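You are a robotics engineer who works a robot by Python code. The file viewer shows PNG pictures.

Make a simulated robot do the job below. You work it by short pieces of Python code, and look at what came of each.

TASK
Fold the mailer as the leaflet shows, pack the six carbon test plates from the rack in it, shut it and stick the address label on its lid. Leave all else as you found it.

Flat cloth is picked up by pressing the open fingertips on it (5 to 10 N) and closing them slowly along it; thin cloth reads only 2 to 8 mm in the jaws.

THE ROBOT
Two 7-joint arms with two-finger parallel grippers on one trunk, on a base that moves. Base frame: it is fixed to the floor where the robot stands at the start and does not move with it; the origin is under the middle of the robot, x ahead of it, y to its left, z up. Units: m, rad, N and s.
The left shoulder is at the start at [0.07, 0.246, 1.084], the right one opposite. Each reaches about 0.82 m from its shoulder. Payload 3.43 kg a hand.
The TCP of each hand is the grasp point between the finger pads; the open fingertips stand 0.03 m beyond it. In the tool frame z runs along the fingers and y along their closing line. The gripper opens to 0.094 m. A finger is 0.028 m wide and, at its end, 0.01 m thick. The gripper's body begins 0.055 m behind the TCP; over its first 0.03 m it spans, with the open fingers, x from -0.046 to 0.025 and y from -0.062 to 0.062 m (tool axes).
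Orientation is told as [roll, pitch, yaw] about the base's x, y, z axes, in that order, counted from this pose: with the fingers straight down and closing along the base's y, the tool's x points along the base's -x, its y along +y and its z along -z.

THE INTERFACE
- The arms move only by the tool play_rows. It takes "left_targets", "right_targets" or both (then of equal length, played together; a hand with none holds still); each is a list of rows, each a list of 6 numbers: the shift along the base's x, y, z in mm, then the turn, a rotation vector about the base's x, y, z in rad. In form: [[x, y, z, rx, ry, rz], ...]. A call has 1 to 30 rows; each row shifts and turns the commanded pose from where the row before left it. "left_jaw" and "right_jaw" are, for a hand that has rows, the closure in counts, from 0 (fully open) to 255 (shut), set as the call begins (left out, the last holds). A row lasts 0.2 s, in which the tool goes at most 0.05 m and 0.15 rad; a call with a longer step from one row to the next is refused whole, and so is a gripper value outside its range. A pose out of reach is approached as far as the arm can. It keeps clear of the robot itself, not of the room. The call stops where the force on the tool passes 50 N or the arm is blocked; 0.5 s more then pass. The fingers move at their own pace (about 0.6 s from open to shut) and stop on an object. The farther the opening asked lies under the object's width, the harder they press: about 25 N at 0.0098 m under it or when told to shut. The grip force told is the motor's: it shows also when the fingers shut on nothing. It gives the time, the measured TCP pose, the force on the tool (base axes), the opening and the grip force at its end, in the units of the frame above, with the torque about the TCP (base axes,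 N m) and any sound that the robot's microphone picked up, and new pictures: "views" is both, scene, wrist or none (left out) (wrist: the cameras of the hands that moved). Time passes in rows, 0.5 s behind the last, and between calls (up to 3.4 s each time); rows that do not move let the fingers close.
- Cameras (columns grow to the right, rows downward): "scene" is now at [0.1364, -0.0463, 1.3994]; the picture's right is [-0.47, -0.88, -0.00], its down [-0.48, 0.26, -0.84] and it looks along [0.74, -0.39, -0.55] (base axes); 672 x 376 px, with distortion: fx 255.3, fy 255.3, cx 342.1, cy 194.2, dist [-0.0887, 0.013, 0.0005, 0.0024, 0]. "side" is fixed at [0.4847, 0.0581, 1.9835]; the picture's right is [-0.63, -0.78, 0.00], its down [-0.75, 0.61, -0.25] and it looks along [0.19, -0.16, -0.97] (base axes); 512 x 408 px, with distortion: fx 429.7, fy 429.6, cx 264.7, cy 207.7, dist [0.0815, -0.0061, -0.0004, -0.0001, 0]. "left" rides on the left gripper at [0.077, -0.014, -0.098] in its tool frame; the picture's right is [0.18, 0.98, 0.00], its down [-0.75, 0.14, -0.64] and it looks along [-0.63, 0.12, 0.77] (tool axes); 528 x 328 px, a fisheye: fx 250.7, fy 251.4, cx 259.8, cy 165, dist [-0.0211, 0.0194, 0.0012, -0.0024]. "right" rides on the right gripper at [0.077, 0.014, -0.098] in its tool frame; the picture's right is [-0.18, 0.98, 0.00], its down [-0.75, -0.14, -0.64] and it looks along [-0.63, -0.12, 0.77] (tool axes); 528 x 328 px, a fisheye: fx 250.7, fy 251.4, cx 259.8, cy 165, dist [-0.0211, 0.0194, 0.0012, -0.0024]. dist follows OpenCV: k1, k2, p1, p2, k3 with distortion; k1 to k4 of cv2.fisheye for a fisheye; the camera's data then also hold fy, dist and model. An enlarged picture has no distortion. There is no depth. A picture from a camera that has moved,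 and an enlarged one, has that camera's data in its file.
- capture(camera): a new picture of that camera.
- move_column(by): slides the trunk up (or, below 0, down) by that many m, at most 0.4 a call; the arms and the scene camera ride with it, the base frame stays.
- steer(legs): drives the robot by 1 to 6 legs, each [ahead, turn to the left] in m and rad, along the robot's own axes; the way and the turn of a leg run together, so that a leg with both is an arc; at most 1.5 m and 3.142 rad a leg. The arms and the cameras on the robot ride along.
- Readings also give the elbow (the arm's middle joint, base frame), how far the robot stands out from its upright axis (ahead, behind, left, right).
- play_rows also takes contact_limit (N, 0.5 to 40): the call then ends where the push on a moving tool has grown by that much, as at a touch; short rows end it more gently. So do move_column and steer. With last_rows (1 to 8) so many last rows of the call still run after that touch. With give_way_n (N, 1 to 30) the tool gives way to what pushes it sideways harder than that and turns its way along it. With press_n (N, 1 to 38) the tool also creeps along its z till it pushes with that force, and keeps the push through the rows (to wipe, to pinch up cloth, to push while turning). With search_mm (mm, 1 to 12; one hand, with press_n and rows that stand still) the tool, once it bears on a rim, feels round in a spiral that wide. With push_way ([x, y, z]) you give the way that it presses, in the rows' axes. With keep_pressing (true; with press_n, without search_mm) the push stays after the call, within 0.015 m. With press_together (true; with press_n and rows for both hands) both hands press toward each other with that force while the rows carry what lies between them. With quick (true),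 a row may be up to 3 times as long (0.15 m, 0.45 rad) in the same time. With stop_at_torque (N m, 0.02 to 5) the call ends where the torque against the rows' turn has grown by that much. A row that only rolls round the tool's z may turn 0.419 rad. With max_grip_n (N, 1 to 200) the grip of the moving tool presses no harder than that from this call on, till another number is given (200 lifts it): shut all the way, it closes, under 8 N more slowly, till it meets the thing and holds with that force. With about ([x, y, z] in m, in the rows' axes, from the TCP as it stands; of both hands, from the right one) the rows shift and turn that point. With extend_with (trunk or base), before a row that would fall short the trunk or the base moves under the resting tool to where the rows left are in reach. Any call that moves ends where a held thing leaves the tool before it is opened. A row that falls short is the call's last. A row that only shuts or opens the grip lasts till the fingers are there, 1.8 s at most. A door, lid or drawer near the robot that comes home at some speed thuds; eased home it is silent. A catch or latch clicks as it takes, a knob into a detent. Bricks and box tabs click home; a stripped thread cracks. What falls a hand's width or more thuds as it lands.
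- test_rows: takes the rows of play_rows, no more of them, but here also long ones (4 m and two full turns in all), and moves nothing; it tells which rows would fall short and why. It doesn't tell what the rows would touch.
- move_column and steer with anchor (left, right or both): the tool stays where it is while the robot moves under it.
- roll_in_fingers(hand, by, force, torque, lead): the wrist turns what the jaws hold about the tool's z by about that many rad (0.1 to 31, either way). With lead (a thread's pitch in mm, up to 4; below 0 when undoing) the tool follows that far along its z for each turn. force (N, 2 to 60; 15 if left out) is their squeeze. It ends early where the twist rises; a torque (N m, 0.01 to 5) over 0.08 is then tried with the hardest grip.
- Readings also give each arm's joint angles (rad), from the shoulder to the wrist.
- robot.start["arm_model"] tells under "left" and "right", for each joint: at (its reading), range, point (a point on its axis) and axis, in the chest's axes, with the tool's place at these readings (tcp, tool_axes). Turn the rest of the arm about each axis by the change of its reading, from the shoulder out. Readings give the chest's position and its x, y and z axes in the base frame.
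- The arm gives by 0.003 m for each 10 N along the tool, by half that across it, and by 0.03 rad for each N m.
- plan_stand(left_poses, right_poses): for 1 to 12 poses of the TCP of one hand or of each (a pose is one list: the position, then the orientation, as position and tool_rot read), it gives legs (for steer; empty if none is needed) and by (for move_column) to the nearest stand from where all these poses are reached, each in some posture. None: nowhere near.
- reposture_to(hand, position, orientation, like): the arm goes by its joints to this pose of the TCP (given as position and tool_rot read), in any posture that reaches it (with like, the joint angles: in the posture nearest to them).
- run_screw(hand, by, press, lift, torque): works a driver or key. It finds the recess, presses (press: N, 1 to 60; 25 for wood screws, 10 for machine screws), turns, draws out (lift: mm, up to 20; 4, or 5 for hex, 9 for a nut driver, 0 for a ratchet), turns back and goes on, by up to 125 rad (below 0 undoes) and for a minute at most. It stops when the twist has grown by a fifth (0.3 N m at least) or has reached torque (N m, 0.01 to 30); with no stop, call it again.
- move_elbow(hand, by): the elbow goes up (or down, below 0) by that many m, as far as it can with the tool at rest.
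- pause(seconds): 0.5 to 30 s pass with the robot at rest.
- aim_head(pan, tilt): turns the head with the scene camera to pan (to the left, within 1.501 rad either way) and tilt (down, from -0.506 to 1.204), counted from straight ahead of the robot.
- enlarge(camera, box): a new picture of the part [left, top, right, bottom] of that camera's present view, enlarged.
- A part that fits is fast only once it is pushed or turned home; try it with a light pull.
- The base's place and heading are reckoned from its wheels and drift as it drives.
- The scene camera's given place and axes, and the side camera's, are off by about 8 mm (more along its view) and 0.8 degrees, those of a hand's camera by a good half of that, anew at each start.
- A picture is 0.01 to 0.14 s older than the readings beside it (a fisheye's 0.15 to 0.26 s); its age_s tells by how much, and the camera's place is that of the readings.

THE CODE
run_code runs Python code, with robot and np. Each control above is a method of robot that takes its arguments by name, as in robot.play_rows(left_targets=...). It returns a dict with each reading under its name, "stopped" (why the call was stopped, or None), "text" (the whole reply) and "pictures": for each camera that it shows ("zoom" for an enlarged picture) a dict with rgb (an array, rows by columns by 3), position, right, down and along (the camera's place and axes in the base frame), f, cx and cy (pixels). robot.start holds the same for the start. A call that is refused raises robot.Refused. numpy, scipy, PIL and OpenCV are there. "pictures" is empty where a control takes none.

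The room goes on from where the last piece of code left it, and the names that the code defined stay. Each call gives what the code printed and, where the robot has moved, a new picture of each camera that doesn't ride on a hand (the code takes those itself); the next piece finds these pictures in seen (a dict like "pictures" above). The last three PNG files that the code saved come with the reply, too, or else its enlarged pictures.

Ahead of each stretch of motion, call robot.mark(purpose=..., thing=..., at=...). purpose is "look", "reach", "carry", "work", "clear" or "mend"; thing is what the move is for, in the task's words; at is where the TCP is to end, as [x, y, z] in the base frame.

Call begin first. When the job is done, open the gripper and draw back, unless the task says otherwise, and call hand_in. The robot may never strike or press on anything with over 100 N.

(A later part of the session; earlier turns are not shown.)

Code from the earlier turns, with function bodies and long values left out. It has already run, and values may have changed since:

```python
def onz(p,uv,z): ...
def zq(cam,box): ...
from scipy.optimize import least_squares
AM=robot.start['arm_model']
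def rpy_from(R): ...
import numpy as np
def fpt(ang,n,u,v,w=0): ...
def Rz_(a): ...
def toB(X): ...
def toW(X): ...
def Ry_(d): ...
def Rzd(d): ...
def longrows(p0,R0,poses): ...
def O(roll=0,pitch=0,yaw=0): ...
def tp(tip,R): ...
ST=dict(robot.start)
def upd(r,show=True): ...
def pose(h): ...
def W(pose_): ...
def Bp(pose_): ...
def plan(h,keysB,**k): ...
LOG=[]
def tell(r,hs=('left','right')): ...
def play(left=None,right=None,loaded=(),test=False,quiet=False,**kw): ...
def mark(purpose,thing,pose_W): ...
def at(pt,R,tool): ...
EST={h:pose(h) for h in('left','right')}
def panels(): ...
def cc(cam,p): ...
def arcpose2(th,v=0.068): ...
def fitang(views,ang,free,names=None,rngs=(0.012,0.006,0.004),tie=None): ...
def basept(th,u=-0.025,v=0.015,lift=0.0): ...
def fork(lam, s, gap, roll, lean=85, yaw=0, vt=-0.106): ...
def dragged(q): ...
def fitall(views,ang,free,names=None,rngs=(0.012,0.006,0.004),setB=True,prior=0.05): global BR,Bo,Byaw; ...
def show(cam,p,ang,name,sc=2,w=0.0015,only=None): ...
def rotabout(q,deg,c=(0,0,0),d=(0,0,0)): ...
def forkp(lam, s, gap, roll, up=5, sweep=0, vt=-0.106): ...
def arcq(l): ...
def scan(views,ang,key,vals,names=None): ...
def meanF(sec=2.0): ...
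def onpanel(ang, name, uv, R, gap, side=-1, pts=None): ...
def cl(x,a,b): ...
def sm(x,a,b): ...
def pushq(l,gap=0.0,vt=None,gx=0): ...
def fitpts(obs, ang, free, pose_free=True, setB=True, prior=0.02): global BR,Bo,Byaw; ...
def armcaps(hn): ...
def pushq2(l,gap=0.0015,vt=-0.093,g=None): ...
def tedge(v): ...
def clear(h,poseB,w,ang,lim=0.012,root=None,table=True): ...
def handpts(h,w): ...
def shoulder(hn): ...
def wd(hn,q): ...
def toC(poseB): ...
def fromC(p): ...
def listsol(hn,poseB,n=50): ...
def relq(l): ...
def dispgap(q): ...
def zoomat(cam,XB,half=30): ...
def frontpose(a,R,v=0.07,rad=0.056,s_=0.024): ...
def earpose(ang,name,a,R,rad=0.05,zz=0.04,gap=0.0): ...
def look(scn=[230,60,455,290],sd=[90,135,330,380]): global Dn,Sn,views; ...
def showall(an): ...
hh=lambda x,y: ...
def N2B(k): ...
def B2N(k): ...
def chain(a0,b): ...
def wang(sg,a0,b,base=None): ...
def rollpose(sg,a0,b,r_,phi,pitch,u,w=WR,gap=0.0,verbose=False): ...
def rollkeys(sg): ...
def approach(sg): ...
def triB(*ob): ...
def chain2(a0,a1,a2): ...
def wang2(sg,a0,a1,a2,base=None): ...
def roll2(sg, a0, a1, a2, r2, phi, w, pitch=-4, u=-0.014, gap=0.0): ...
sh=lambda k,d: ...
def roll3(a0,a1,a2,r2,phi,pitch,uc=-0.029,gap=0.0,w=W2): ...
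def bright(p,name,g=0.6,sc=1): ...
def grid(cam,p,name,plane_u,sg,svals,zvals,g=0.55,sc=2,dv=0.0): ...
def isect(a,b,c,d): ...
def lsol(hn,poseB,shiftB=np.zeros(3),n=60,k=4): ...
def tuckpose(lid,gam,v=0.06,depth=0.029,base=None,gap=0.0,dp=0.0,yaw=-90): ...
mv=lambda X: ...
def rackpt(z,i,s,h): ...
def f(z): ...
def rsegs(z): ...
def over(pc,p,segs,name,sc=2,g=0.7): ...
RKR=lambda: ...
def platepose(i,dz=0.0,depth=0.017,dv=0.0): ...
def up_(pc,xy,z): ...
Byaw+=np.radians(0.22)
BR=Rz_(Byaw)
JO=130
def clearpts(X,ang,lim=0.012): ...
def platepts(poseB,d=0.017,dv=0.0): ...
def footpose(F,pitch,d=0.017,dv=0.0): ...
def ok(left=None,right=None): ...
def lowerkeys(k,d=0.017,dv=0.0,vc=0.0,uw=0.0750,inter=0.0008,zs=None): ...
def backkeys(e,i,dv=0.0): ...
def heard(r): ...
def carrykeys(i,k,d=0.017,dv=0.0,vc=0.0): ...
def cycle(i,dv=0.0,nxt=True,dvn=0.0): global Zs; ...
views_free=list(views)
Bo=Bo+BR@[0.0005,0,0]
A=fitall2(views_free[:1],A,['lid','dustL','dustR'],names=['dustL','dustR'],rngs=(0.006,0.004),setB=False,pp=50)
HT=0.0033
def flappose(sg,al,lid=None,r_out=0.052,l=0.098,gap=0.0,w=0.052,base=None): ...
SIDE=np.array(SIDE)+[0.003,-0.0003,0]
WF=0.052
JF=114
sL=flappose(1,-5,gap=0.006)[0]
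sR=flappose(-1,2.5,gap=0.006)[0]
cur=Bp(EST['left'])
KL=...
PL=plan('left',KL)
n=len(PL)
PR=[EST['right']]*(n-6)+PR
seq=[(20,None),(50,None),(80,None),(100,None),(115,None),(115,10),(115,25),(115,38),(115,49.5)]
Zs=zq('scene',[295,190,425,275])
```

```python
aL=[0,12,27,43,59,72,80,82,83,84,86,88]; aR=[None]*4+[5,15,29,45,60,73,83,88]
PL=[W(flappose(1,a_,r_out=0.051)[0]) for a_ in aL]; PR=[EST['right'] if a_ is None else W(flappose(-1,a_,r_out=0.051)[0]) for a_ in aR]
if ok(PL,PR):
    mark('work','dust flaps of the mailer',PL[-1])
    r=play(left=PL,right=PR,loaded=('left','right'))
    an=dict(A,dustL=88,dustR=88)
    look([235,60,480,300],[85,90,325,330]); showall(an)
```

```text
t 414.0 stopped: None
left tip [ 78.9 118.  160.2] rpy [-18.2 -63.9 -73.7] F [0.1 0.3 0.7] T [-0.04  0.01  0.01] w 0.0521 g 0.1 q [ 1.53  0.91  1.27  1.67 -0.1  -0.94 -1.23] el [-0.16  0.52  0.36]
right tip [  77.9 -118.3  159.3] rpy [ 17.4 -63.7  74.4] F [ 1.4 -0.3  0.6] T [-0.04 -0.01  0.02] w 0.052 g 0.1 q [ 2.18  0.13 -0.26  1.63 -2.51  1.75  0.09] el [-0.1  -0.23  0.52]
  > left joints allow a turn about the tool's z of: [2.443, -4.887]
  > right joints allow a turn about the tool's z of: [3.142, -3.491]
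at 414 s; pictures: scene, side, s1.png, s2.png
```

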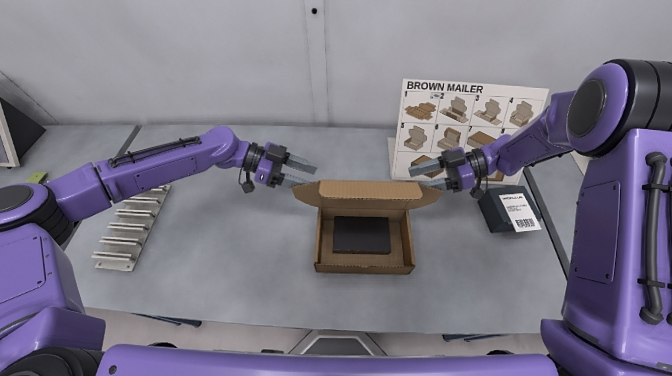

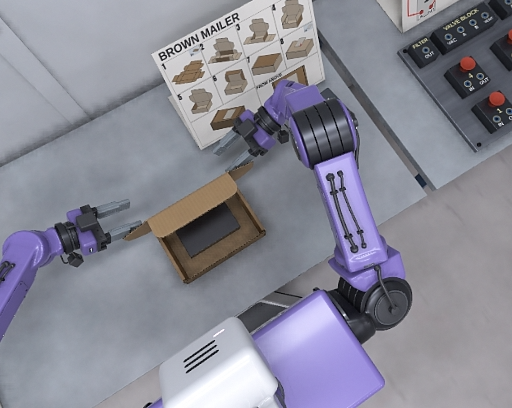

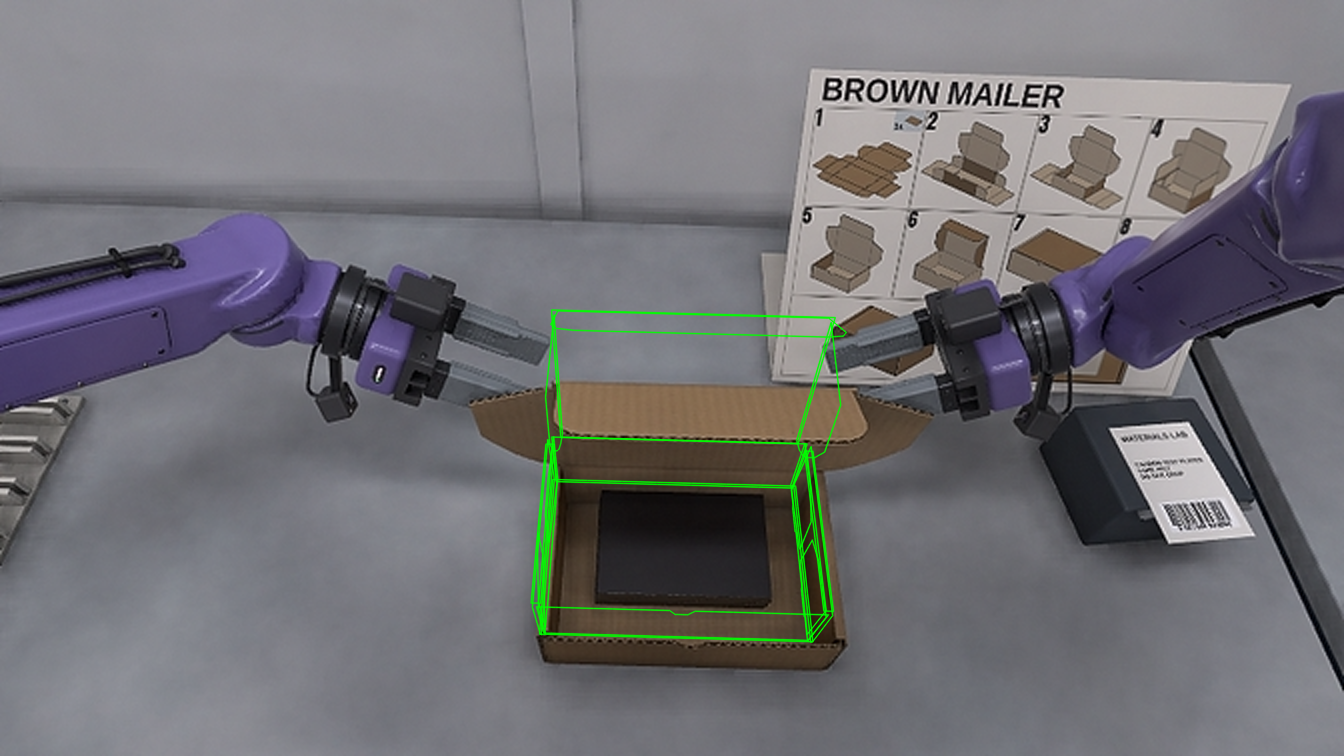

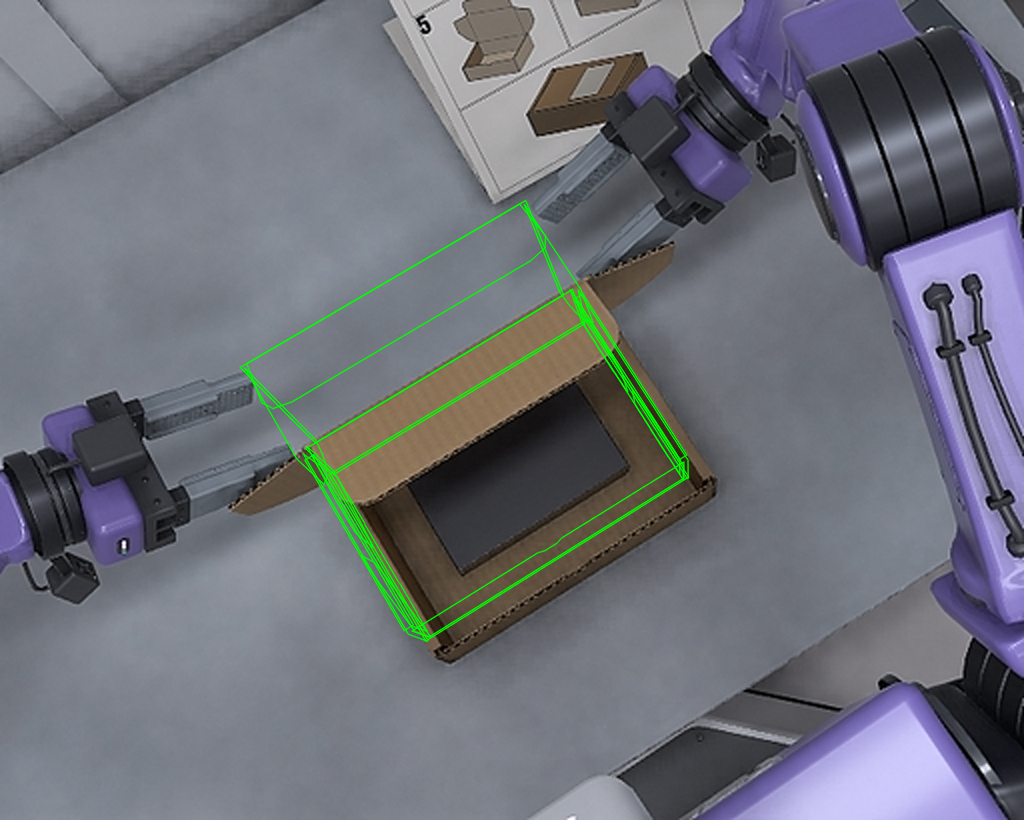

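```python
Zs=zq('scene',[295,165,435,285]); bright(Zs,'s1.png',0.8,2)
def pinchpose(sg,al,lid,chi=28,l=0.100,d=0.043,out=0.0,base=None):
    a=dict(base or A); S='L' if sg>0 else 'R'; a['lid']=lid; a['dust'+S]=al; tau=a['back']+lid-90
    R=Ry_(-tau)@Rzd(sg*al)@O(-sg*chi,0,-sg*90)
    X=fpt(a,'dust'+S,0.1491+l,sg*(0.1067+d),0)
    return tp(X-out*R[:,2],R),a
for sg,h in ((1,'left'),(-1,'right')):
    for al,ld in ((0,0),(45,0),(70,0),(93,2),(93,25),(93,54.5)):
        q,a=pinchpose(sg,al,ld); print(h,al,ld,((q[0]+0.03*q[1][:,2])*1000).round(0),np.degrees(rpy_from(q[1])).round(0),clear(h,q,0.0066,a,lim=0.02),wd(h,sh(q,(0.10,0,0))))
for ret in (0.08,0.10,0.13):
    S_={}
    for sg,h in ((1,'left'),(-1,'right')):
        cur=Bp(EST[h]); K=[tp((0.105,sg*0.20,0.185),O(-sg*50,3,-sg*90))]
        K+=[sh(pinchpose(sg,0,0,out=0.05)[0],(ret,0,0))]+[sh(pinchpose(sg,al,ld)[0],(ret,0,0)) for al,ld in ((0,0),(15,0),(30,0),(45,0),(60,0),(75,0),(93,2),(93,14),(93,25),(93,40),(93,54.5))]
        K+=[sh(pinchpose(sg,93,54.5,out=0.05)[0],(ret,0,0))]
        S_[h]=[W(k) for k in K]
    print(ret,ok(S_['left'],S_['right']))
```

```text
left 0 0 [ 90. 150. 172.] [ -5. -28. -88.] {'f+:dustL': 1.8, 'f-:dustL': 1.8} 0.56
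left 45 0 [ 60. 137. 175.] [ -4. -25. -43.] {'f+:dustL': 1.8, 'f-:dustL': 1.8} 0.463
left 70 0 [ 50. 121. 175.] [ -2. -24. -19.] {'f+:dustL': 1.8, 'f-:dustL': 1.8, 'body:tuck': 12.4} 0.444
left 93 2 [ 43. 104. 174.] [  0. -26.   3.] {'f+:tuck': 15.3, 'f+:dustL': 1.8, 'f-:tuck': 9.0, 'f-:dustL': 1.8, 'body:tuck': 2.5} 0.449
left 93 25 [  7. 104. 151.] [ -2. -48.   4.] {'f+:tuck': 15.3, 'f+:dustL': 1.8, 'f-:tuck': 9.0, 'f-:dustL': 1.8, 'body:tuck': 2.5} 0.366
left 93 54.5 [-22. 104. 104.] [-11. -78.  13.] {'f+:tuck': 15.3, 'f+:feL': 19.5, 'f+:outL': 15.6, 'f+:stripL': 15.4, 'f+:inL': 15.5, 'f+:dustL': 1.8, 'f-:tuck': 9.0, 'f-:stripL': 19.4, 'f-:inL': 19.4, 'f-:dustL': 1.8, 'body:tuck': 2.5} 0.374
right 0 0 [  90. -150.  172.] [  5. -28.  88.] {'f+:dustR': 1.8, 'f-:dustR': 1.8} 0.555
right 45 0 [  60. -137.  175.] [  4. -25.  43.] {'f+:dustR': 1.8, 'f-:dustR': 1.8} 0.449
right 70 0 [  50. -121.  175.] [  2. -24.  19.] {'f+:dustR': 1.8, 'f-:dustR': 1.8, 'body:tuck': 12.4} 0.416
right 93 2 [  43. -104.  174.] [ -0. -26.  -3.] {'f+:tuck': 9.0, 'f+:dustR': 1.8, 'f-:tuck': 15.3, 'f-:dustR': 1.8, 'body:tuck': 2.5} 0.406
right 93 25 [   7. -104.  151.] [  2. -48.  -4.] {'f+:tuck': 9.0, 'f+:dustR': 1.8, 'f-:tuck': 15.3, 'f-:dustR': 1.8, 'body:tuck': 2.5} 0.314
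right 93 54.5 [ -22. -104.  104.] [ 11. -78. -13.] {'f+:tuck': 9.0, 'f+:stripR': 19.5, 'f+:inR': 19.5, 'f+:dustR': 1.8, 'f-:tuck': 15.3, 'f-:feR': 19.3, 'f-:outR': 15.6, 'f-:stripR': 15.4, 'f-:inR': 15.6, 'f-:dustR': 1.8, 'body:tuck': 2.5} 0.324
right hand would fall short: row 8, 9, 10 (row 8: the arm would meet the robot's body; short by 0.016 m and 0.244 rad; another posture of the arm reaches the last pose; with extend_with the robot looks for a place from which the rows are in reach)
0.08 False
right hand would fall short: row 7, 9, 10 (row 7: the arm would meet the robot's body; short by 0.007 m and 0.122 rad; another posture of the arm reaches the last pose; with extend_with the robot looks for a place from which the rows are in reach)
0.1 False
right hand would fall short: row 9, 10 (row 9: the arm would meet the robot's body; short by 0.006 m and 0.105 rad; another posture of the arm reaches the last pose; with extend_with the robot looks for a place from which the rows are in reach)
0.13 False
at 414 s; pictures: scene, side, s1.png
```

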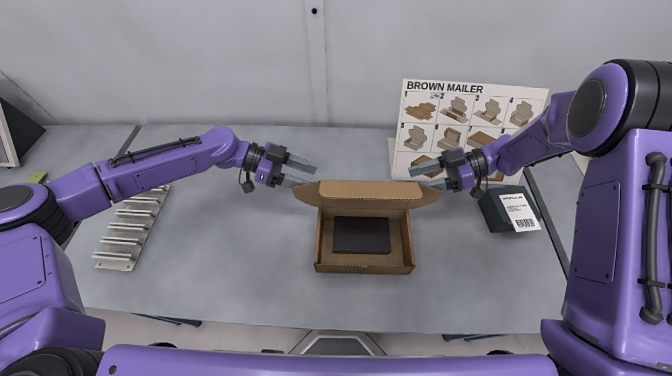

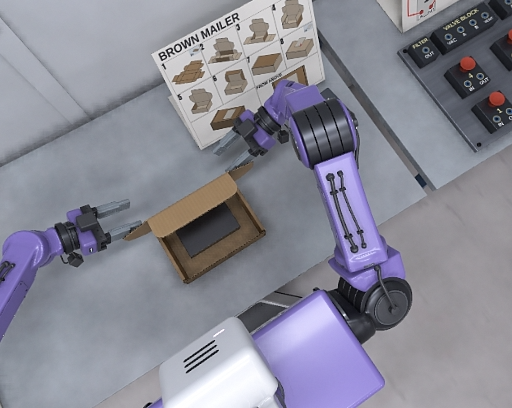

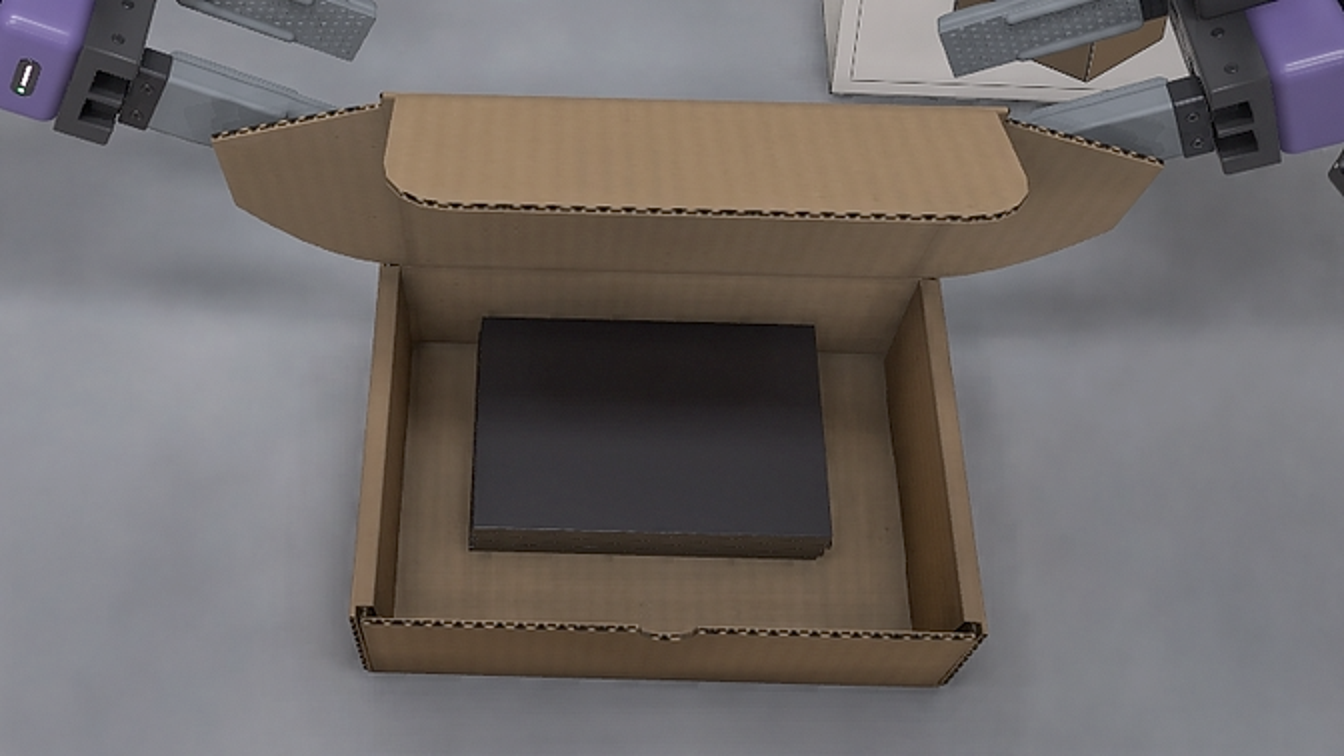

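```python
def boxfit(Z,pts,apply=True):
    global Bo,BR,Byaw
    M=dict(fl=(-0.0775,0.1183,-0.0005),fr=(-0.0775,-0.1183,-0.0005),bl=(0.075,0.110,0.0012),br=(0.075,-0.110,0.0012),rfl=(-0.074,0.119,0.0735),rfr=(-0.074,-0.119,0.0735),rbl=(0.0738,0.119,0.0735),rbr=(0.0738,-0.119,0.0735))
    pc=cc('scene',Z); X=np.array([toB(onz(pc,hh(*xy),Bo[2]+M[k][2]))[0][:2] for k,xy in pts.items()]); Y=np.array([M[k][:2] for k in pts])
    s=least_squares(lambda z:((Y@Rz_(z[2])[:2,:2].T+z[:2])-X).ravel(),[0,0,0]); z=s.x
    print('box moved mm',(z[:2]*1000).round(1),'deg',np.degrees(z[2]).round(2),'res',(np.abs(s.fun).max()*1000).round(1))
    if apply: Bo=Bo+BR@[z[0],z[1],0]; Byaw+=z[2]; BR=Rz_(Byaw)
boxfit(Zs,dict(fl=(368,670),fr=(943,686),bl=(412,341),br=(885,353)))
an=dict(A,back=90,lid=14,dustL=14,dustR=4)
an=fitpts([('scene',Zs,hh(382,94),'lid',298.2,106.7,0),('scene',Zs,hh(1007,110),'lid',298.2,-106.7,0),('scene',Zs,hh(212,138),'dustL',268.9,170.4,0),('scene',Zs,hh(1163,163),'dustR',268.9,-170.4,0),('scene',Zs,hh(384,263),'back',149.1,114.7,0),('scene',Zs,hh(938,278),'back',149.1,-114.7,0),('scene',Zs,hh(440,207),'tuck',365.5,84.9,0),('scene',Zs,hh(975,220),'tuck',365.5,-84.9,0)],an,['back','lid','dustL','dustR','tuck'],pose_free=False,setB=False)
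Anow=an; A.update(back=89,lid=-2)
print(shoulder('left').round(3),shoulder('right').round(3))
def chain_(h,chi,ret,dv=0.0,seq=None):
    sg=1 if h=='left' else -1; S=(ret,dv,0)
    K=[tp((0.125,sg*0.205,0.185),O(-sg*50,3,-sg*90)),sh(pinchpose(sg,0,0,chi,out=0.05)[0],S)]
    K+=[sh(pinchpose(sg,al,ld,chi)[0],S) for al,ld in seq]
    return [W(k) for k in K]
for chi,le in ((28,51),(36,45),(44,39)):
    for ret in (0.10,0.15,0.20):
        seq=[(0,0),(12,0),(24,0),(36,0),(48,0),(60,0),(70,0),(80,2),(92,5),(92,14),(92,22),(92,30),(92,le)]
        t=robot.test_rows(right_targets=longrows(*EST['right'],chain_('right',chi,ret,seq=seq)))['text']
        t2=robot.test_rows(left_targets=longrows(*EST['left'],chain_('left',chi,ret,seq=seq)))['text']
        print(chi,ret,'R:',t[:130],'| L:',t2[:130])
```

```text
box moved mm [-22.6  -8.4] deg 0.07 res 0.9
moved [0. 0.] 0.0 {'lid': 5.6, 'back': 91.3, 'beL': 88.0, 'beR': 90.0, 'tuck': 60.2, 'front': 88.0, 'feL': 84.0, 'feR': 90.0, 'dustL': 3.6, 'outL': 89.0, 'outR': 89.0, 'inL': 91.0, 'inR': 90.0, 'stripR': 91.0, 'dustR': 3.5, 'stripL': 90.0} res [2.1 1.  1.3 0.8 4.1 3.5 0.3 4.8]
[-0.329  0.31   0.38 ] [-0.324 -0.182  0.38 ]
28 0.1 R: every row is in reach | L: every row is in reach
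28 0.15 R: right hand would fall short: row 11 (row 11: the arm would meet the robot's body; short by 0.014 m and 0.209 rad; another posture  | L: every row is in reach
28 0.2 R: right hand would fall short: row 11 (row 11: the arm would meet the robot's body; short by 0.004 m and 0.052 rad; another posture  | L: every row is in reach
36 0.1 R: every row is in reach | L: every row is in reach
36 0.15 R: right hand would fall short: row 11 (row 11: the arm would meet the robot's body; short by 0.013 m and 0.192 rad; another posture  | L: every row is in reach
36 0.2 R: every row is in reach | L: every row is in reach
44 0.1 R: right hand would fall short: row 10 (row 10: the arm would meet the robot's body; short by 0.005 m and 0.07 rad; another posture o | L: every row is in reach
44 0.15 R: right hand would fall short: row 10 (row 10: the arm would meet the robot's body; short by 0.005 m and 0.07 rad; another posture o | L: every row is in reach
44 0.2 R: right hand would fall short: row 10 (row 10: the arm would meet the robot's body; short by 0.005 m and 0.07 rad; another posture o | L: every row is in reach
at 414 s; pictures: scene, side
```

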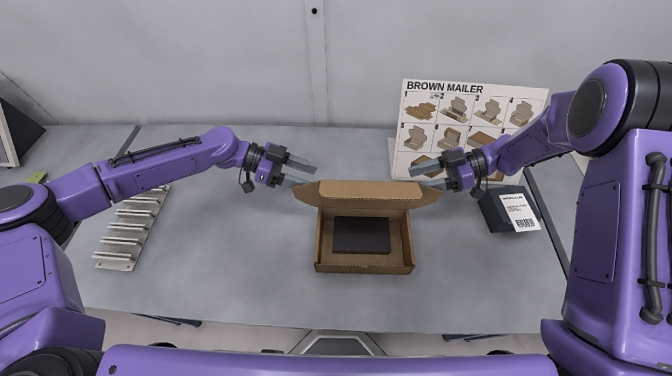

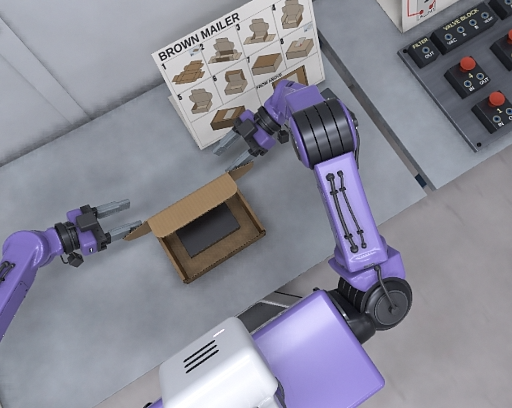

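```python
print(np.array(AM['right']['range']).round(2).tolist())
for al,ld in ((0,0),(50,0),(92,5),(92,25),(92,48)):
    print(al,ld); lsol('right',pinchpose(-1,al,ld,32)[0],np.array([-0.12,0,0]),n=90,k=5)
```

```text
[[-1.15, 2.97], [-0.4, 2.57], [-2.57, 2.57], [0.03, 2.51], [-2.86, 2.86], [-2.86, 2.86], [-3.0, 3.0]]
0 0
  wd 0.534
    [ 2.24  0.13 -0.11  1.3   0.99 -1.34 -1.67] [-0.2  -0.22  0.53]
    [ 2.24  0.11 -0.13  1.3   1.03 -1.35 -1.68] [-0.2  -0.22  0.53]
    [ 2.24  0.24  0.02  1.3   0.79 -1.28 -1.6 ] [-0.2  -0.25  0.53]
    [ 2.12  0.61  0.54  1.3   0.09 -1.24 -1.23] [-0.22 -0.33  0.49]
    [ 2.02  0.72  0.77  1.3  -0.13 -1.29 -1.09] [-0.22 -0.36  0.46]
    [ 2.23  0.06 -0.19  1.3  -2.81  1.38  0.65] [-0.2  -0.2   0.53]
    [2.15 0.57 0.47 1.3  2.63 1.23 1.18] [-0.22 -0.32  0.5 ]
    [2.   0.73 0.81 1.3  2.25 1.31 1.35] [-0.23 -0.36  0.46]
    [1.7  0.85 1.32 1.3  1.8  1.48 1.46] [-0.23 -0.38  0.4 ]
    [1.11 0.76 2.25 1.3  1.05 1.92 1.4 ] [-0.23 -0.36  0.3 ]
50 0
  wd 0.406
    [ 2.58  0.06 -0.05  1.93  1.1  -0.49 -1.5 ] [-0.27 -0.2   0.61]
    [ 2.58  0.34  0.11  1.93  0.32 -0.33 -0.97] [-0.27 -0.27  0.6 ]
    [ 2.51  0.63  0.31  1.93 -0.67 -0.42 -0.12] [-0.28 -0.34  0.56]
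    [ 2.4   0.82  0.49  1.93 -0.99 -0.59  0.16] [-0.28 -0.38  0.52]
    [ 0.98  1.05  2.21  1.93 -1.42 -1.45  0.5 ] [-0.29 -0.42  0.3 ]
    [ 2.57 -0.11 -0.15  1.93 -2.08  0.66  1.2 ] [-0.26 -0.15  0.61]
    [2.54 0.52 0.23 1.93 2.61 0.35 2.57] [-0.28 -0.32  0.57]
    [2.48 0.69 0.36 1.93 2.12 0.47 2.89] [-0.28 -0.36  0.54]
    [1.28 1.12 1.86 1.93 1.05 1.29 2.9 ] [-0.29 -0.43  0.34]
    [0.83 0.98 2.39 1.93 0.78 1.57 2.74] [-0.3  -0.41  0.28]
92 5
  wd 0.354
    [ 2.71 -0.32  0.11  2.14  2.78 -0.1  -2.36] [-0.3  -0.09  0.62]
    [ 2.46  0.48  0.5   2.14 -1.75 -0.8   1.96] [-0.26 -0.3   0.57]
    [ 2.34  0.64  0.65  2.14 -1.74 -0.98  1.92] [-0.25 -0.34  0.53]
    [ 2.02  0.86  1.    2.14 -1.75 -1.28  1.85] [-0.25 -0.38  0.46]
    [ 1.31  0.95  1.75  2.14 -1.8  -1.69  1.76] [-0.26 -0.4   0.33]
    [ 2.67 -0.07  0.21  2.14  1.03  0.23 -0.94] [-0.29 -0.15  0.62]
    [ 2.64  0.04  0.26  2.14  1.1   0.34 -1.14] [-0.28 -0.18  0.62]
    [ 2.71 -0.33  0.11  2.14 -0.47  0.1   0.8 ] [-0.3  -0.08  0.61]
    [ 1.8   0.93  1.23  2.14  0.56  1.42 -2.13] [-0.25 -0.39  0.42]
    [ 0.99  0.88  2.09  2.14  0.12  1.86 -2.61] [-0.26 -0.39  0.28]
92 25
  wd 0.293
    [ 2.31  0.46  0.45  2.37 -2.38 -1.26  2.77] [-0.23 -0.3   0.54]
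    [ 1.97  0.85  0.78  2.37 -2.39 -1.45  2.41] [-0.24 -0.38  0.44]
    [ 1.05  1.05  1.69  2.37 -2.48 -1.62  1.99] [-0.29 -0.42  0.3 ]
    [ 0.73  1.    2.01  2.37 -2.53 -1.65  1.84] [-0.31 -0.41  0.25]
    [ 0.64  0.98  2.09  2.37 -2.54 -1.65  1.8 ] [-0.32 -0.41  0.24]
    [ 2.54 -0.2   0.23  2.37  0.1   0.97 -0.27] [-0.26 -0.12  0.6 ]
    [ 2.38  0.3   0.38  2.37  0.09  1.19 -0.88] [-0.23 -0.26  0.56]
    [ 2.34  0.39  0.41  2.37  0.07  1.23 -0.99] [-0.23 -0.28  0.55]
    [ 1.84  0.92  0.91  2.37 -0.12  1.49 -1.68] [-0.25 -0.4   0.41]
    [ 1.35  1.05  1.4   2.37 -0.24  1.58 -1.98] [-0.28 -0.42  0.34]
92 48
  wd 0.316
    [ 2.03 -0.16  0.22  2.28 -2.18 -2.04 -2.49] [-0.18 -0.13  0.48]
    [ 0.13  0.91  2.18  2.28  2.74 -1.35  1.92] [-0.4  -0.39  0.19]
    [-0.06  0.8   2.37  2.28  2.65 -1.22  1.77] [-0.43 -0.38  0.16]
    [ 2.06 -0.33  0.17  2.28 -0.25  1.96 -0.52] [-0.19 -0.08  0.48]
    [ 1.97  0.06  0.29  2.28 -0.58  2.1  -0.94] [-0.17 -0.19  0.47]
    [ 1.67  0.66  0.61  2.28 -0.98  2.03 -1.48] [-0.2  -0.34  0.38]
    [ 1.24  0.94  1.06  2.28 -1.1   1.81 -1.71] [-0.27 -0.4   0.3 ]
    [ 0.93  1.01  1.37  2.28 -1.14  1.69 -1.79] [-0.3  -0.41  0.27]
at 414 s; pictures: none, as the robot has not moved
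```

```python
hdn=np.array(ST['robot x, y, heading']); print(hdn)
def emul(poseW,ahead,turn):
    # where a target lies for the present stand if the robot had driven this leg
    th=hdn[2]; dx,dy=(ahead,0) if abs(turn)<1e-6 else (ahead*np.sin(turn)/turn,ahead*(1-np.cos(turn))/turn)
    c=np.array([hdn[0],hdn[1],0]); c2=c+Rz_(th)@[dx,dy,0]
    return (Rz_(-turn)@(poseW[0]-c2)+c,Rz_(-turn)@poseW[1])
def turnrows(sg,chi,le,l0=0.0,a0=3.0,n1=16,n2=8,base=None,amax=92):
    w=np.ones(n1); w[0]=0.5; s=np.cumsum(w)/w.sum(); K=[]
    for x in s: K.append(pinchpose(sg,a0+(amax-a0)*x,l0+(4-l0)*x**2,chi,base=base)[0])
    w=np.ones(n2); w[-1]=0.5; s=np.cumsum(w)/w.sum()
    for x in s: K.append(pinchpose(sg,amax,4+(le-4)*x,chi,base=base)[0])
    return K
import re
def short(t): 
    m=re.search(r'row ([\d, ]+) \(.*short by ([\d.]+) m and ([\d.]+)',t); return 'ok' if 'every' in t else 'X%s/%s'%(m.group(1).replace(' ',''),m.group(3))
for turn in (0,0.2,-0.2):
  for ret in (0.09,0.12,0.15,0.18):
    o=[]
    for chi,le in ((28,50),(33,47),(38,43)):
        res=[]
        for sg,h in ((-1,'right'),(1,'left')):
            K=[W(tp((0.125,sg*0.205,0.185),O(-sg*50,3,-sg*90)))]+[emul(W(k),-ret,turn) for k in [pinchpose(sg,3,0,chi,out=0.05)[0],pinchpose(sg,3,0,chi)[0]]+turnrows(sg,chi,le)]
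            res.append(short(robot.test_rows(**{h+'_targets':longrows(*EST[h],K)})['text']))
        o.append((chi,res))
    print(turn,ret,o)
```

```text
[ 0.3494  0.1382 -0.094 ]
0 0.09 [(28, ['ok', 'ok']), (33, ['X18/0.07', 'ok']), (38, ['ok', 'ok'])]
0 0.12 [(28, ['ok', 'ok']), (33, ['ok', 'ok']), (38, ['ok', 'ok'])]
0 0.15 [(28, ['X19/0.052', 'ok']), (33, ['X19/0.07', 'ok']), (38, ['ok', 'ok'])]
0 0.18 [(28, ['X17,19/0.105', 'ok']), (33, ['X19/0.105', 'ok']), (38, ['X18/0.087', 'ok'])]
0.2 0.09 [(28, ['X20,21,22,23,24,25,26,27/0.105', 'ok']), (33, ['X21,22,23,24,25,26,27/0.087', 'ok']), (38, ['X18,20,21,22,23,24,25,26,27/0.087', 'ok'])]
0.2 0.12 [(28, ['X20,23,24,26/0.105', 'ok']), (33, ['X19,23,24/0.087', 'ok']), (38, ['X18,23/0.105', 'ok'])]
0.2 0.15 [(28, ['ok', 'ok']), (33, ['X19/0.052', 'ok']), (38, ['X18/0.087', 'ok'])]
0.2 0.18 [(28, ['X19/0.105', 'X2,3,4/0.017']), (33, ['ok', 'X2,3/0.017']), (38, ['X18/0.087', 'X2,3,16/0.0'])]
-0.2 0.09 [(28, ['X17,19/0.052', 'ok']), (33, ['X18/0.087', 'ok']), (38, ['X17/0.087', 'ok'])]
-0.2 0.12 [(28, ['X16,18,19,20/0.087', 'ok']), (33, ['ok', 'ok']), (38, ['X17/0.07', 'ok'])]
-0.2 0.15 [(28, ['X15,18,19,20/0.087', 'ok']), (33, ['X17,18,19/0.052', 'ok']), (38, ['ok', 'ok'])]
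-0.2 0.18 [(28, ['X2,3,13,17,18,19,20/0.017', 'ok']), (33, ['X2,3,15,18,19,20/0.017', 'ok']), (38, ['X2,3,18,19/0.017', 'ok'])]
at 414 s; pictures: scene, side
```

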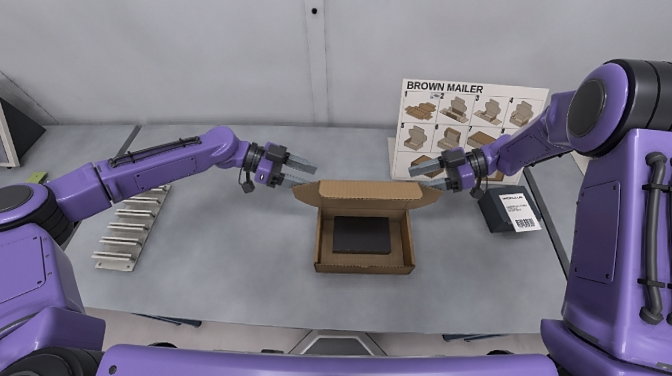

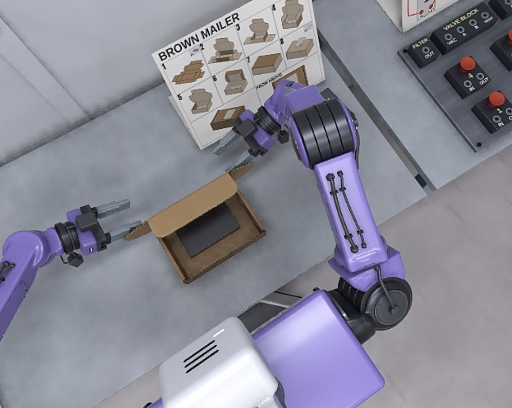

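```python
PP={}
for sg,h in ((1,'left'),(-1,'right')):
    cur=Bp(EST[h]); t0=cur[0]+0.03*cur[1][:,2]
    PP[h]=plan(h,[tp((0.124,t0[1]+sg*0.025,0.164),Ry_(7)@O(-sg*62,0,-sg*90)),tp((0.132,sg*0.208,0.185),Ry_(5)@O(-sg*52,0,-sg*90))],n=6)
if ok(PP['left'],PP['right']):
    mark('mend','dust flaps of the mailer',PP['left'][-1])
    r=play(left=PP['left'],right=PP['right'],left_jaw=JO,right_jaw=JO)
    Zs0=zq('scene',[295,150,435,285])
    pb={h:pose(h) for h in ('left','right')}
    robot.mark(purpose='mend',thing='dust flaps of the mailer',at=[round(float(v),4) for v in pb['left'][0]-0.12*np.array([np.cos(hdn[2]),np.sin(hdn[2]),0])])
    r=robot.steer(legs=[[-0.12,0.0]]); upd(r,False); LOG.append(r['text'])
    for h in ('left','right'): EST[h]=(pose(h)[0]+(EST[h][0]-pb[h][0]),pose(h)[1])
    tell(r); print(r['robot x, y, heading'])
    Zs=zq('scene',[290,120,425,255]); bright(Zs,'s1.png',0.8,2)
    look([235,40,480,280],[85,90,325,330]); showall(A)
```

```text
left err mm [ 2.1  0.7 -1.7] [-0.2   0.11  0.13]
right err mm [ 0.5 -1.3  1.7] [-0.38  0.04 -0.12]
t 415.9 stopped: None
left tip [134.1 208.6 183.4] rpy [ -8.3 -51.9 -83.3] F [-1.2 -0.5 -0.2] T [-0.   -0.06 -0.01] w 0.0462 g 0.1 q [ 1.75  0.96  1.17  1.58 -0.19 -1.19 -1.03] el [-0.14  0.54  0.41]
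right tip [ 132.5 -209.4  186.5] rpy [  8.1 -51.3  83.5] F [-0.9  0.6  0.3] T [ 0.02 -0.06  0.  ] w 0.0458 g 0.0 q [ 2.21  0.16 -0.42  1.42 -2.72  1.83  0.15] el [-0.08 -0.24  0.53]
  > left joints allow a turn about the tool's z of: [2.269, -4.712]
  > right joints allow a turn about the tool's z of: [3.665, -3.316]
t 417.8 stopped: None
left tip [ 11.9 208.2 183.2] rpy [ -8.4 -51.9 -83. ] F [ 0.2  0.  -0.6] T [ 0.   -0.01 -0.03] w 0.0462 g 0.1 q [ 1.75  0.96  1.17  1.58 -0.19 -1.19 -1.03] el [-0.27  0.53  0.4 ]
right tip [  14.2 -207.4  185.3] rpy [  8.1 -51.5  83.7] F [-0.2  0.1 -0.6] T [0.02 0.01 0.01] w 0.0458 g 0.1 q [ 2.21  0.16 -0.42  1.42 -2.72  1.83  0.15] el [-0.2  -0.24  0.53]
[0.2256, 0.1552, -0.087]
at 418 s; pictures: scene, side, s1.png, s2.png
```

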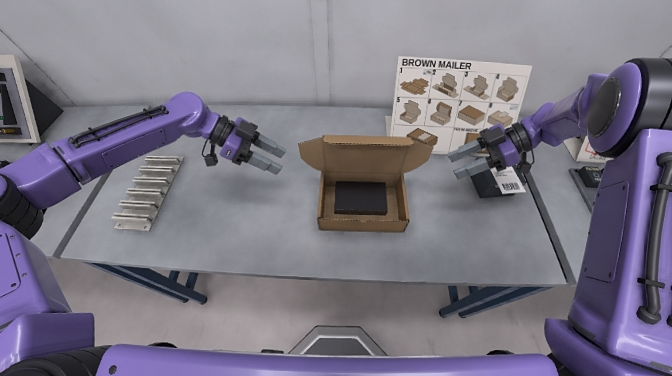

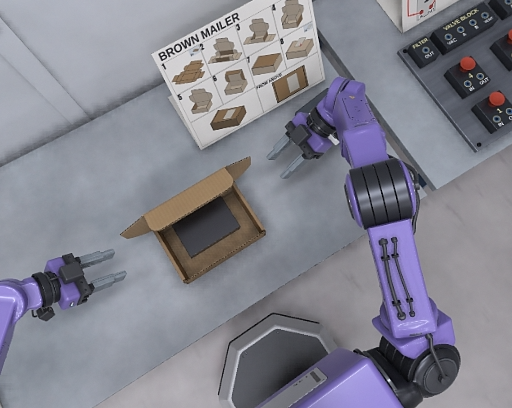

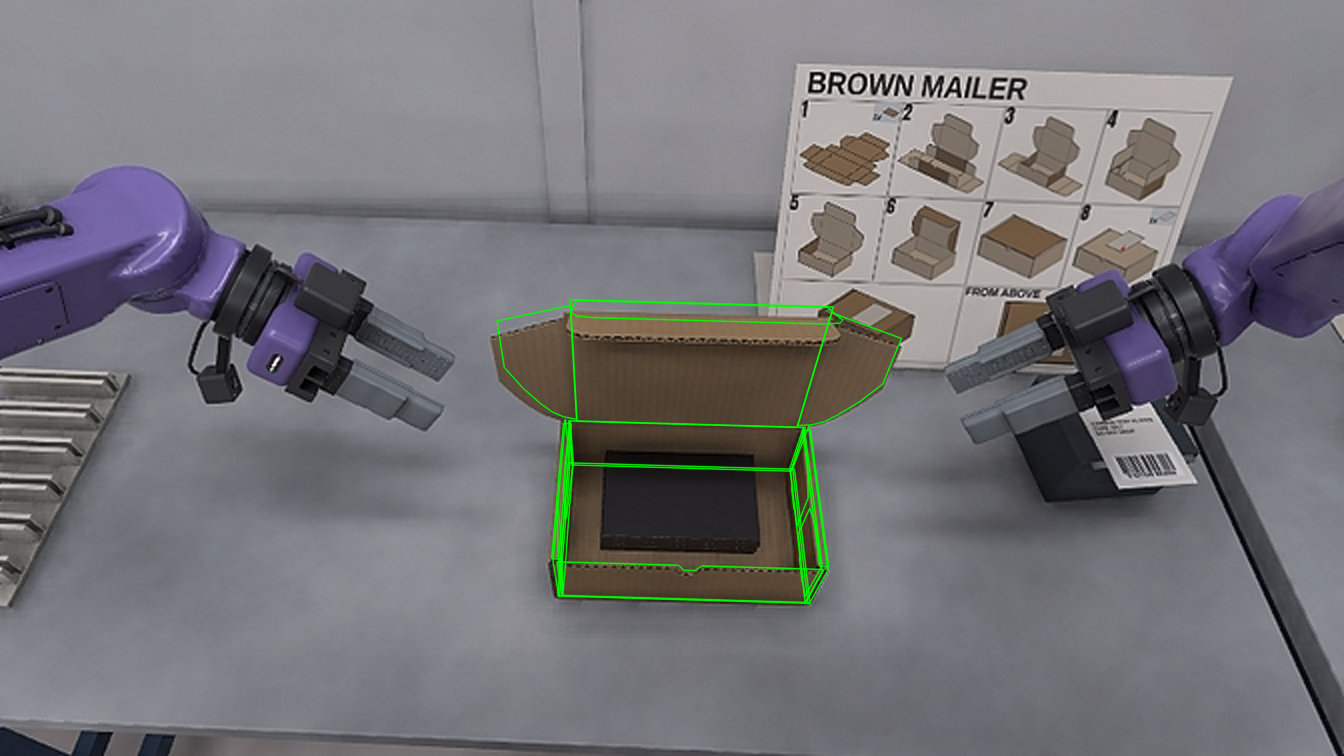

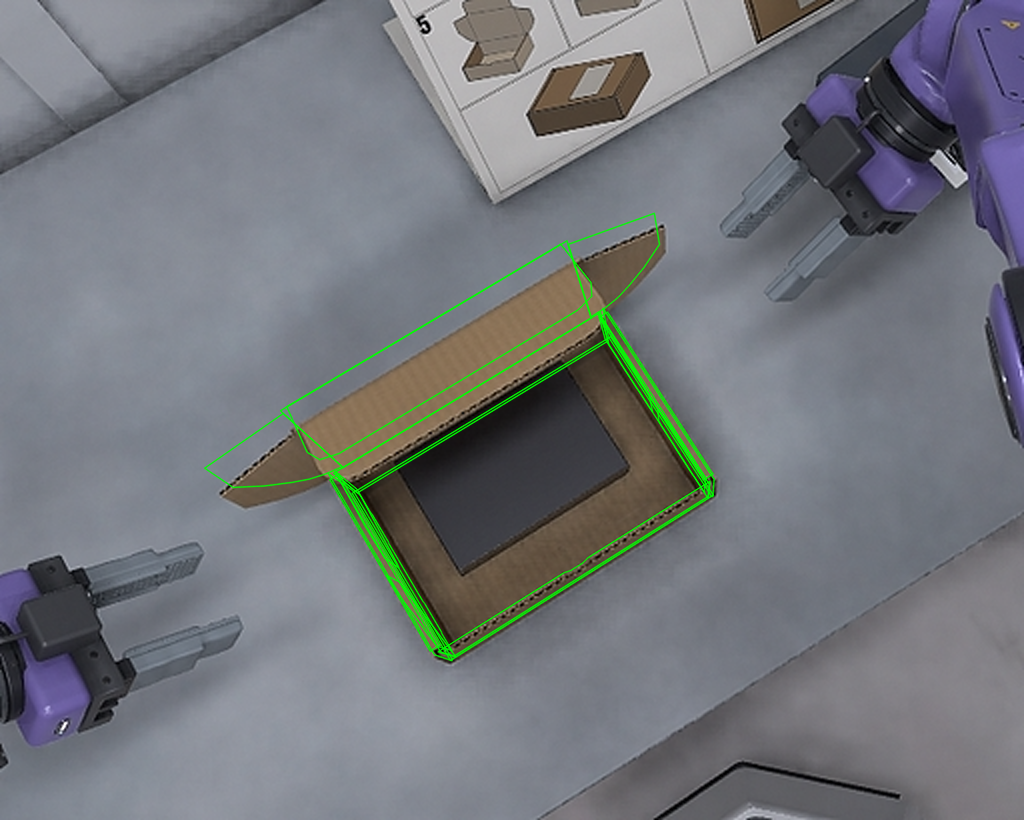

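```python
Zs=zq('scene',[290,125,440,240]); bright(Zs,'s1.png',0.8,2)
Ds=zq('side',[112,148,275,290]); bright(Ds,'s2.png',0.8,2)
```

```text
at 418 s; pictures: s1.png, s2.png
```

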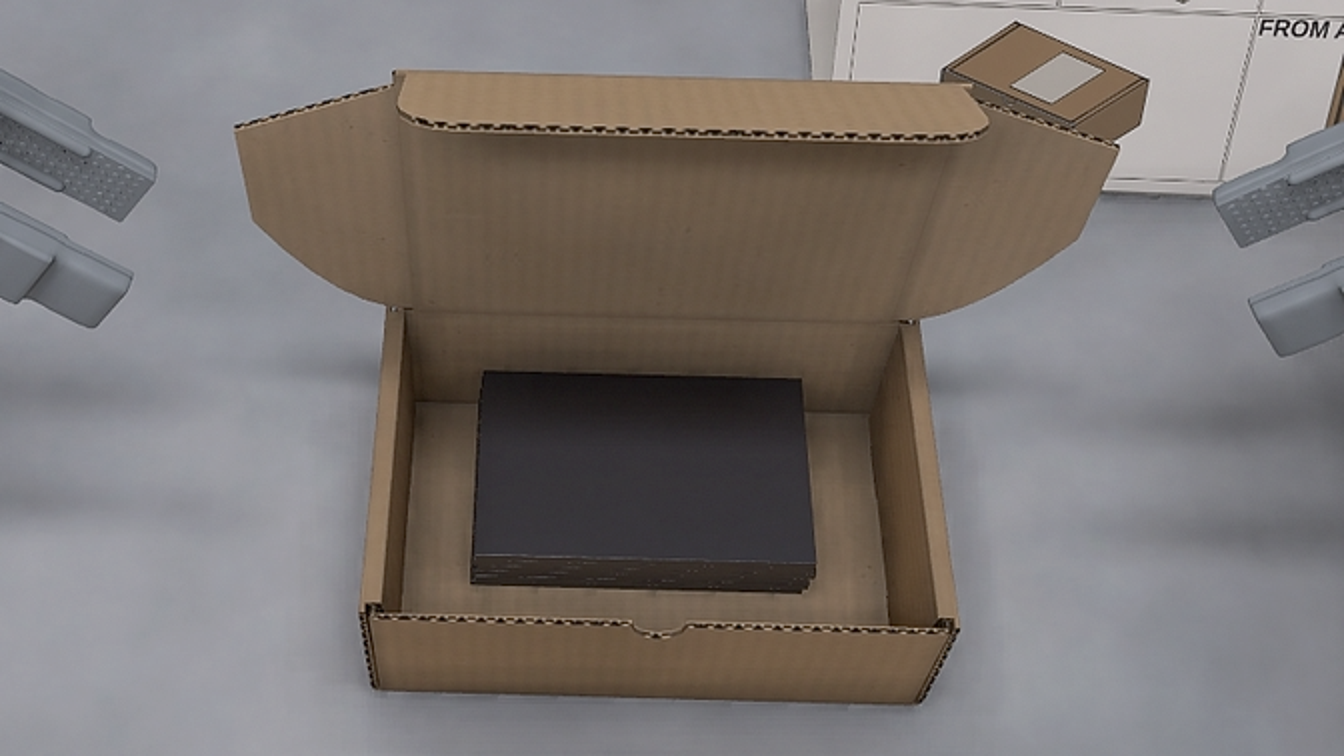

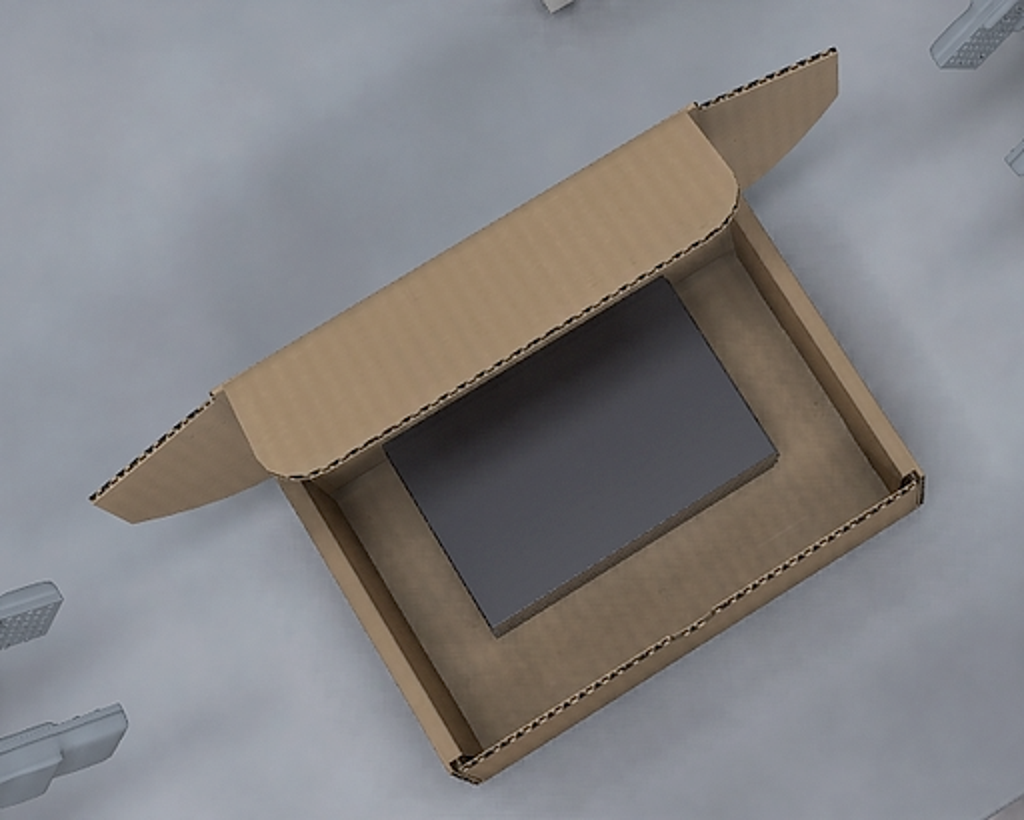

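```python
boxfit(Zs,dict(fl=(374,688),fr=(920,704),bl=(414,402),br=(870,414),rfl=(362,605),rfr=(957,620)))
def sidefit(D,pts):
    global SIDE
    M=dict(fl=(-0.0775,0.1183,-0.0005),fr=(-0.0775,-0.1183,-0.0005),bl=(0.075,0.110,0.0012),br=(0.075,-0.110,0.0012))
    def f(z):
        global SIDE
        SIDE=z; pc=cc('side',D); return np.concatenate([(onz(pc,hh(*xy),Bo[2]+M[k][2])[0]-toW(M[k]))[:2] for k,xy in pts.items()])*1000
    s=least_squares(f,np.array(SIDE,float),x_scale=0.001,diff_step=None); SIDE=s.x; print('SIDE',SIDE,np.abs(s.fun).max().round(1))
sidefit(Ds,dict(fl=(477,785),fr=(923,503),bl=(329,493),br=(733,247)))
obs=[('scene',Zs,hh(394,71),'lid',298.2,106.7,0),('scene',Zs,hh(972,87),'lid',298.2,-106.7,0),('scene',Zs,hh(235,127),'dustL',268.9,170.4,0),('scene',Zs,hh(1119,147),'dustR',268.9,-170.4,0),('scene',Zs,hh(252,218),'dustL',214.3,170.4,0),('scene',Zs,hh(1078,239),'dustR',214.3,-170.4,0),
('scene',Zs,hh(390,307),'back',149.1,114.7,0),('scene',Zs,hh(916,320),'back',149.1,-114.7,0),('scene',Zs,hh(440,126),'tuck',365.5,84.9,0),('scene',Zs,hh(948,139),'tuck',365.5,-84.9,0),
('side',Ds,hh(90,498),'dustL',268.9,170.4,0),('side',Ds,hh(835,48),'dustR',268.9,-170.4,0),('side',Ds,hh(210,393),'lid',298.2,106.7,0),('side',Ds,hh(694,103),'lid',298.2,-106.7,0),('side',Ds,hh(312,477),'tuck',365.5,84.9,0),('side',Ds,hh(712,235),'tuck',365.5,-84.9,0)]
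A=fitpts(obs,dict(A,lid=2,dustL=5,dustR=2),['back','lid','dustL','dustR','tuck'],pose_free=False,setB=False)
hdn=np.array(ST['robot x, y, heading'])
for chi,le in ((28,50),(31,48),(33,47),(36,45)):
    res=[]
    for sg,h in ((-1,'right'),(1,'left')):
        a0=A['dustL' if sg>0 else 'dustR']
        K=[W(k) for k in [pinchpose(sg,a0,A['lid'],chi,out=0.06)[0],pinchpose(sg,a0,A['lid'],chi)[0]]+turnrows(sg,chi,le,l0=A['lid'],a0=a0)]
        res.append(short(robot.test_rows(**{h+'_targets':longrows(*EST[h],K)})['text']))
    print(chi,res)
```

```text
box moved mm [-0.9  1.4] deg 0.06 res 1.0
SIDE [0.0026 0.0031 0.0064] 1.5
moved [-0.  0.] 0.0 {'lid': 2.2, 'back': 90.2, 'beL': 88.0, 'beR': 90.0, 'tuck': 58.5, 'front': 88.0, 'feL': 84.0, 'feR': 90.0, 'dustL': 2.7, 'outL': 89.0, 'outR': 89.0, 'inL': 91.0, 'inR': 90.0, 'stripR': 91.0, 'dustR': 1.6, 'stripL': 90.0} res [1.6 0.7 0.6 1.  1.1 0.6 3.4 3.1 2.3 2.  1.1 0.8 0.5 1.  1.7 2.3]
28 ['X18/0.07', 'ok']
31 ['X18/0.105', 'ok']
33 ['X17/0.052', 'ok']
36 ['ok', 'ok']
at 418 s; pictures: scene, side
```

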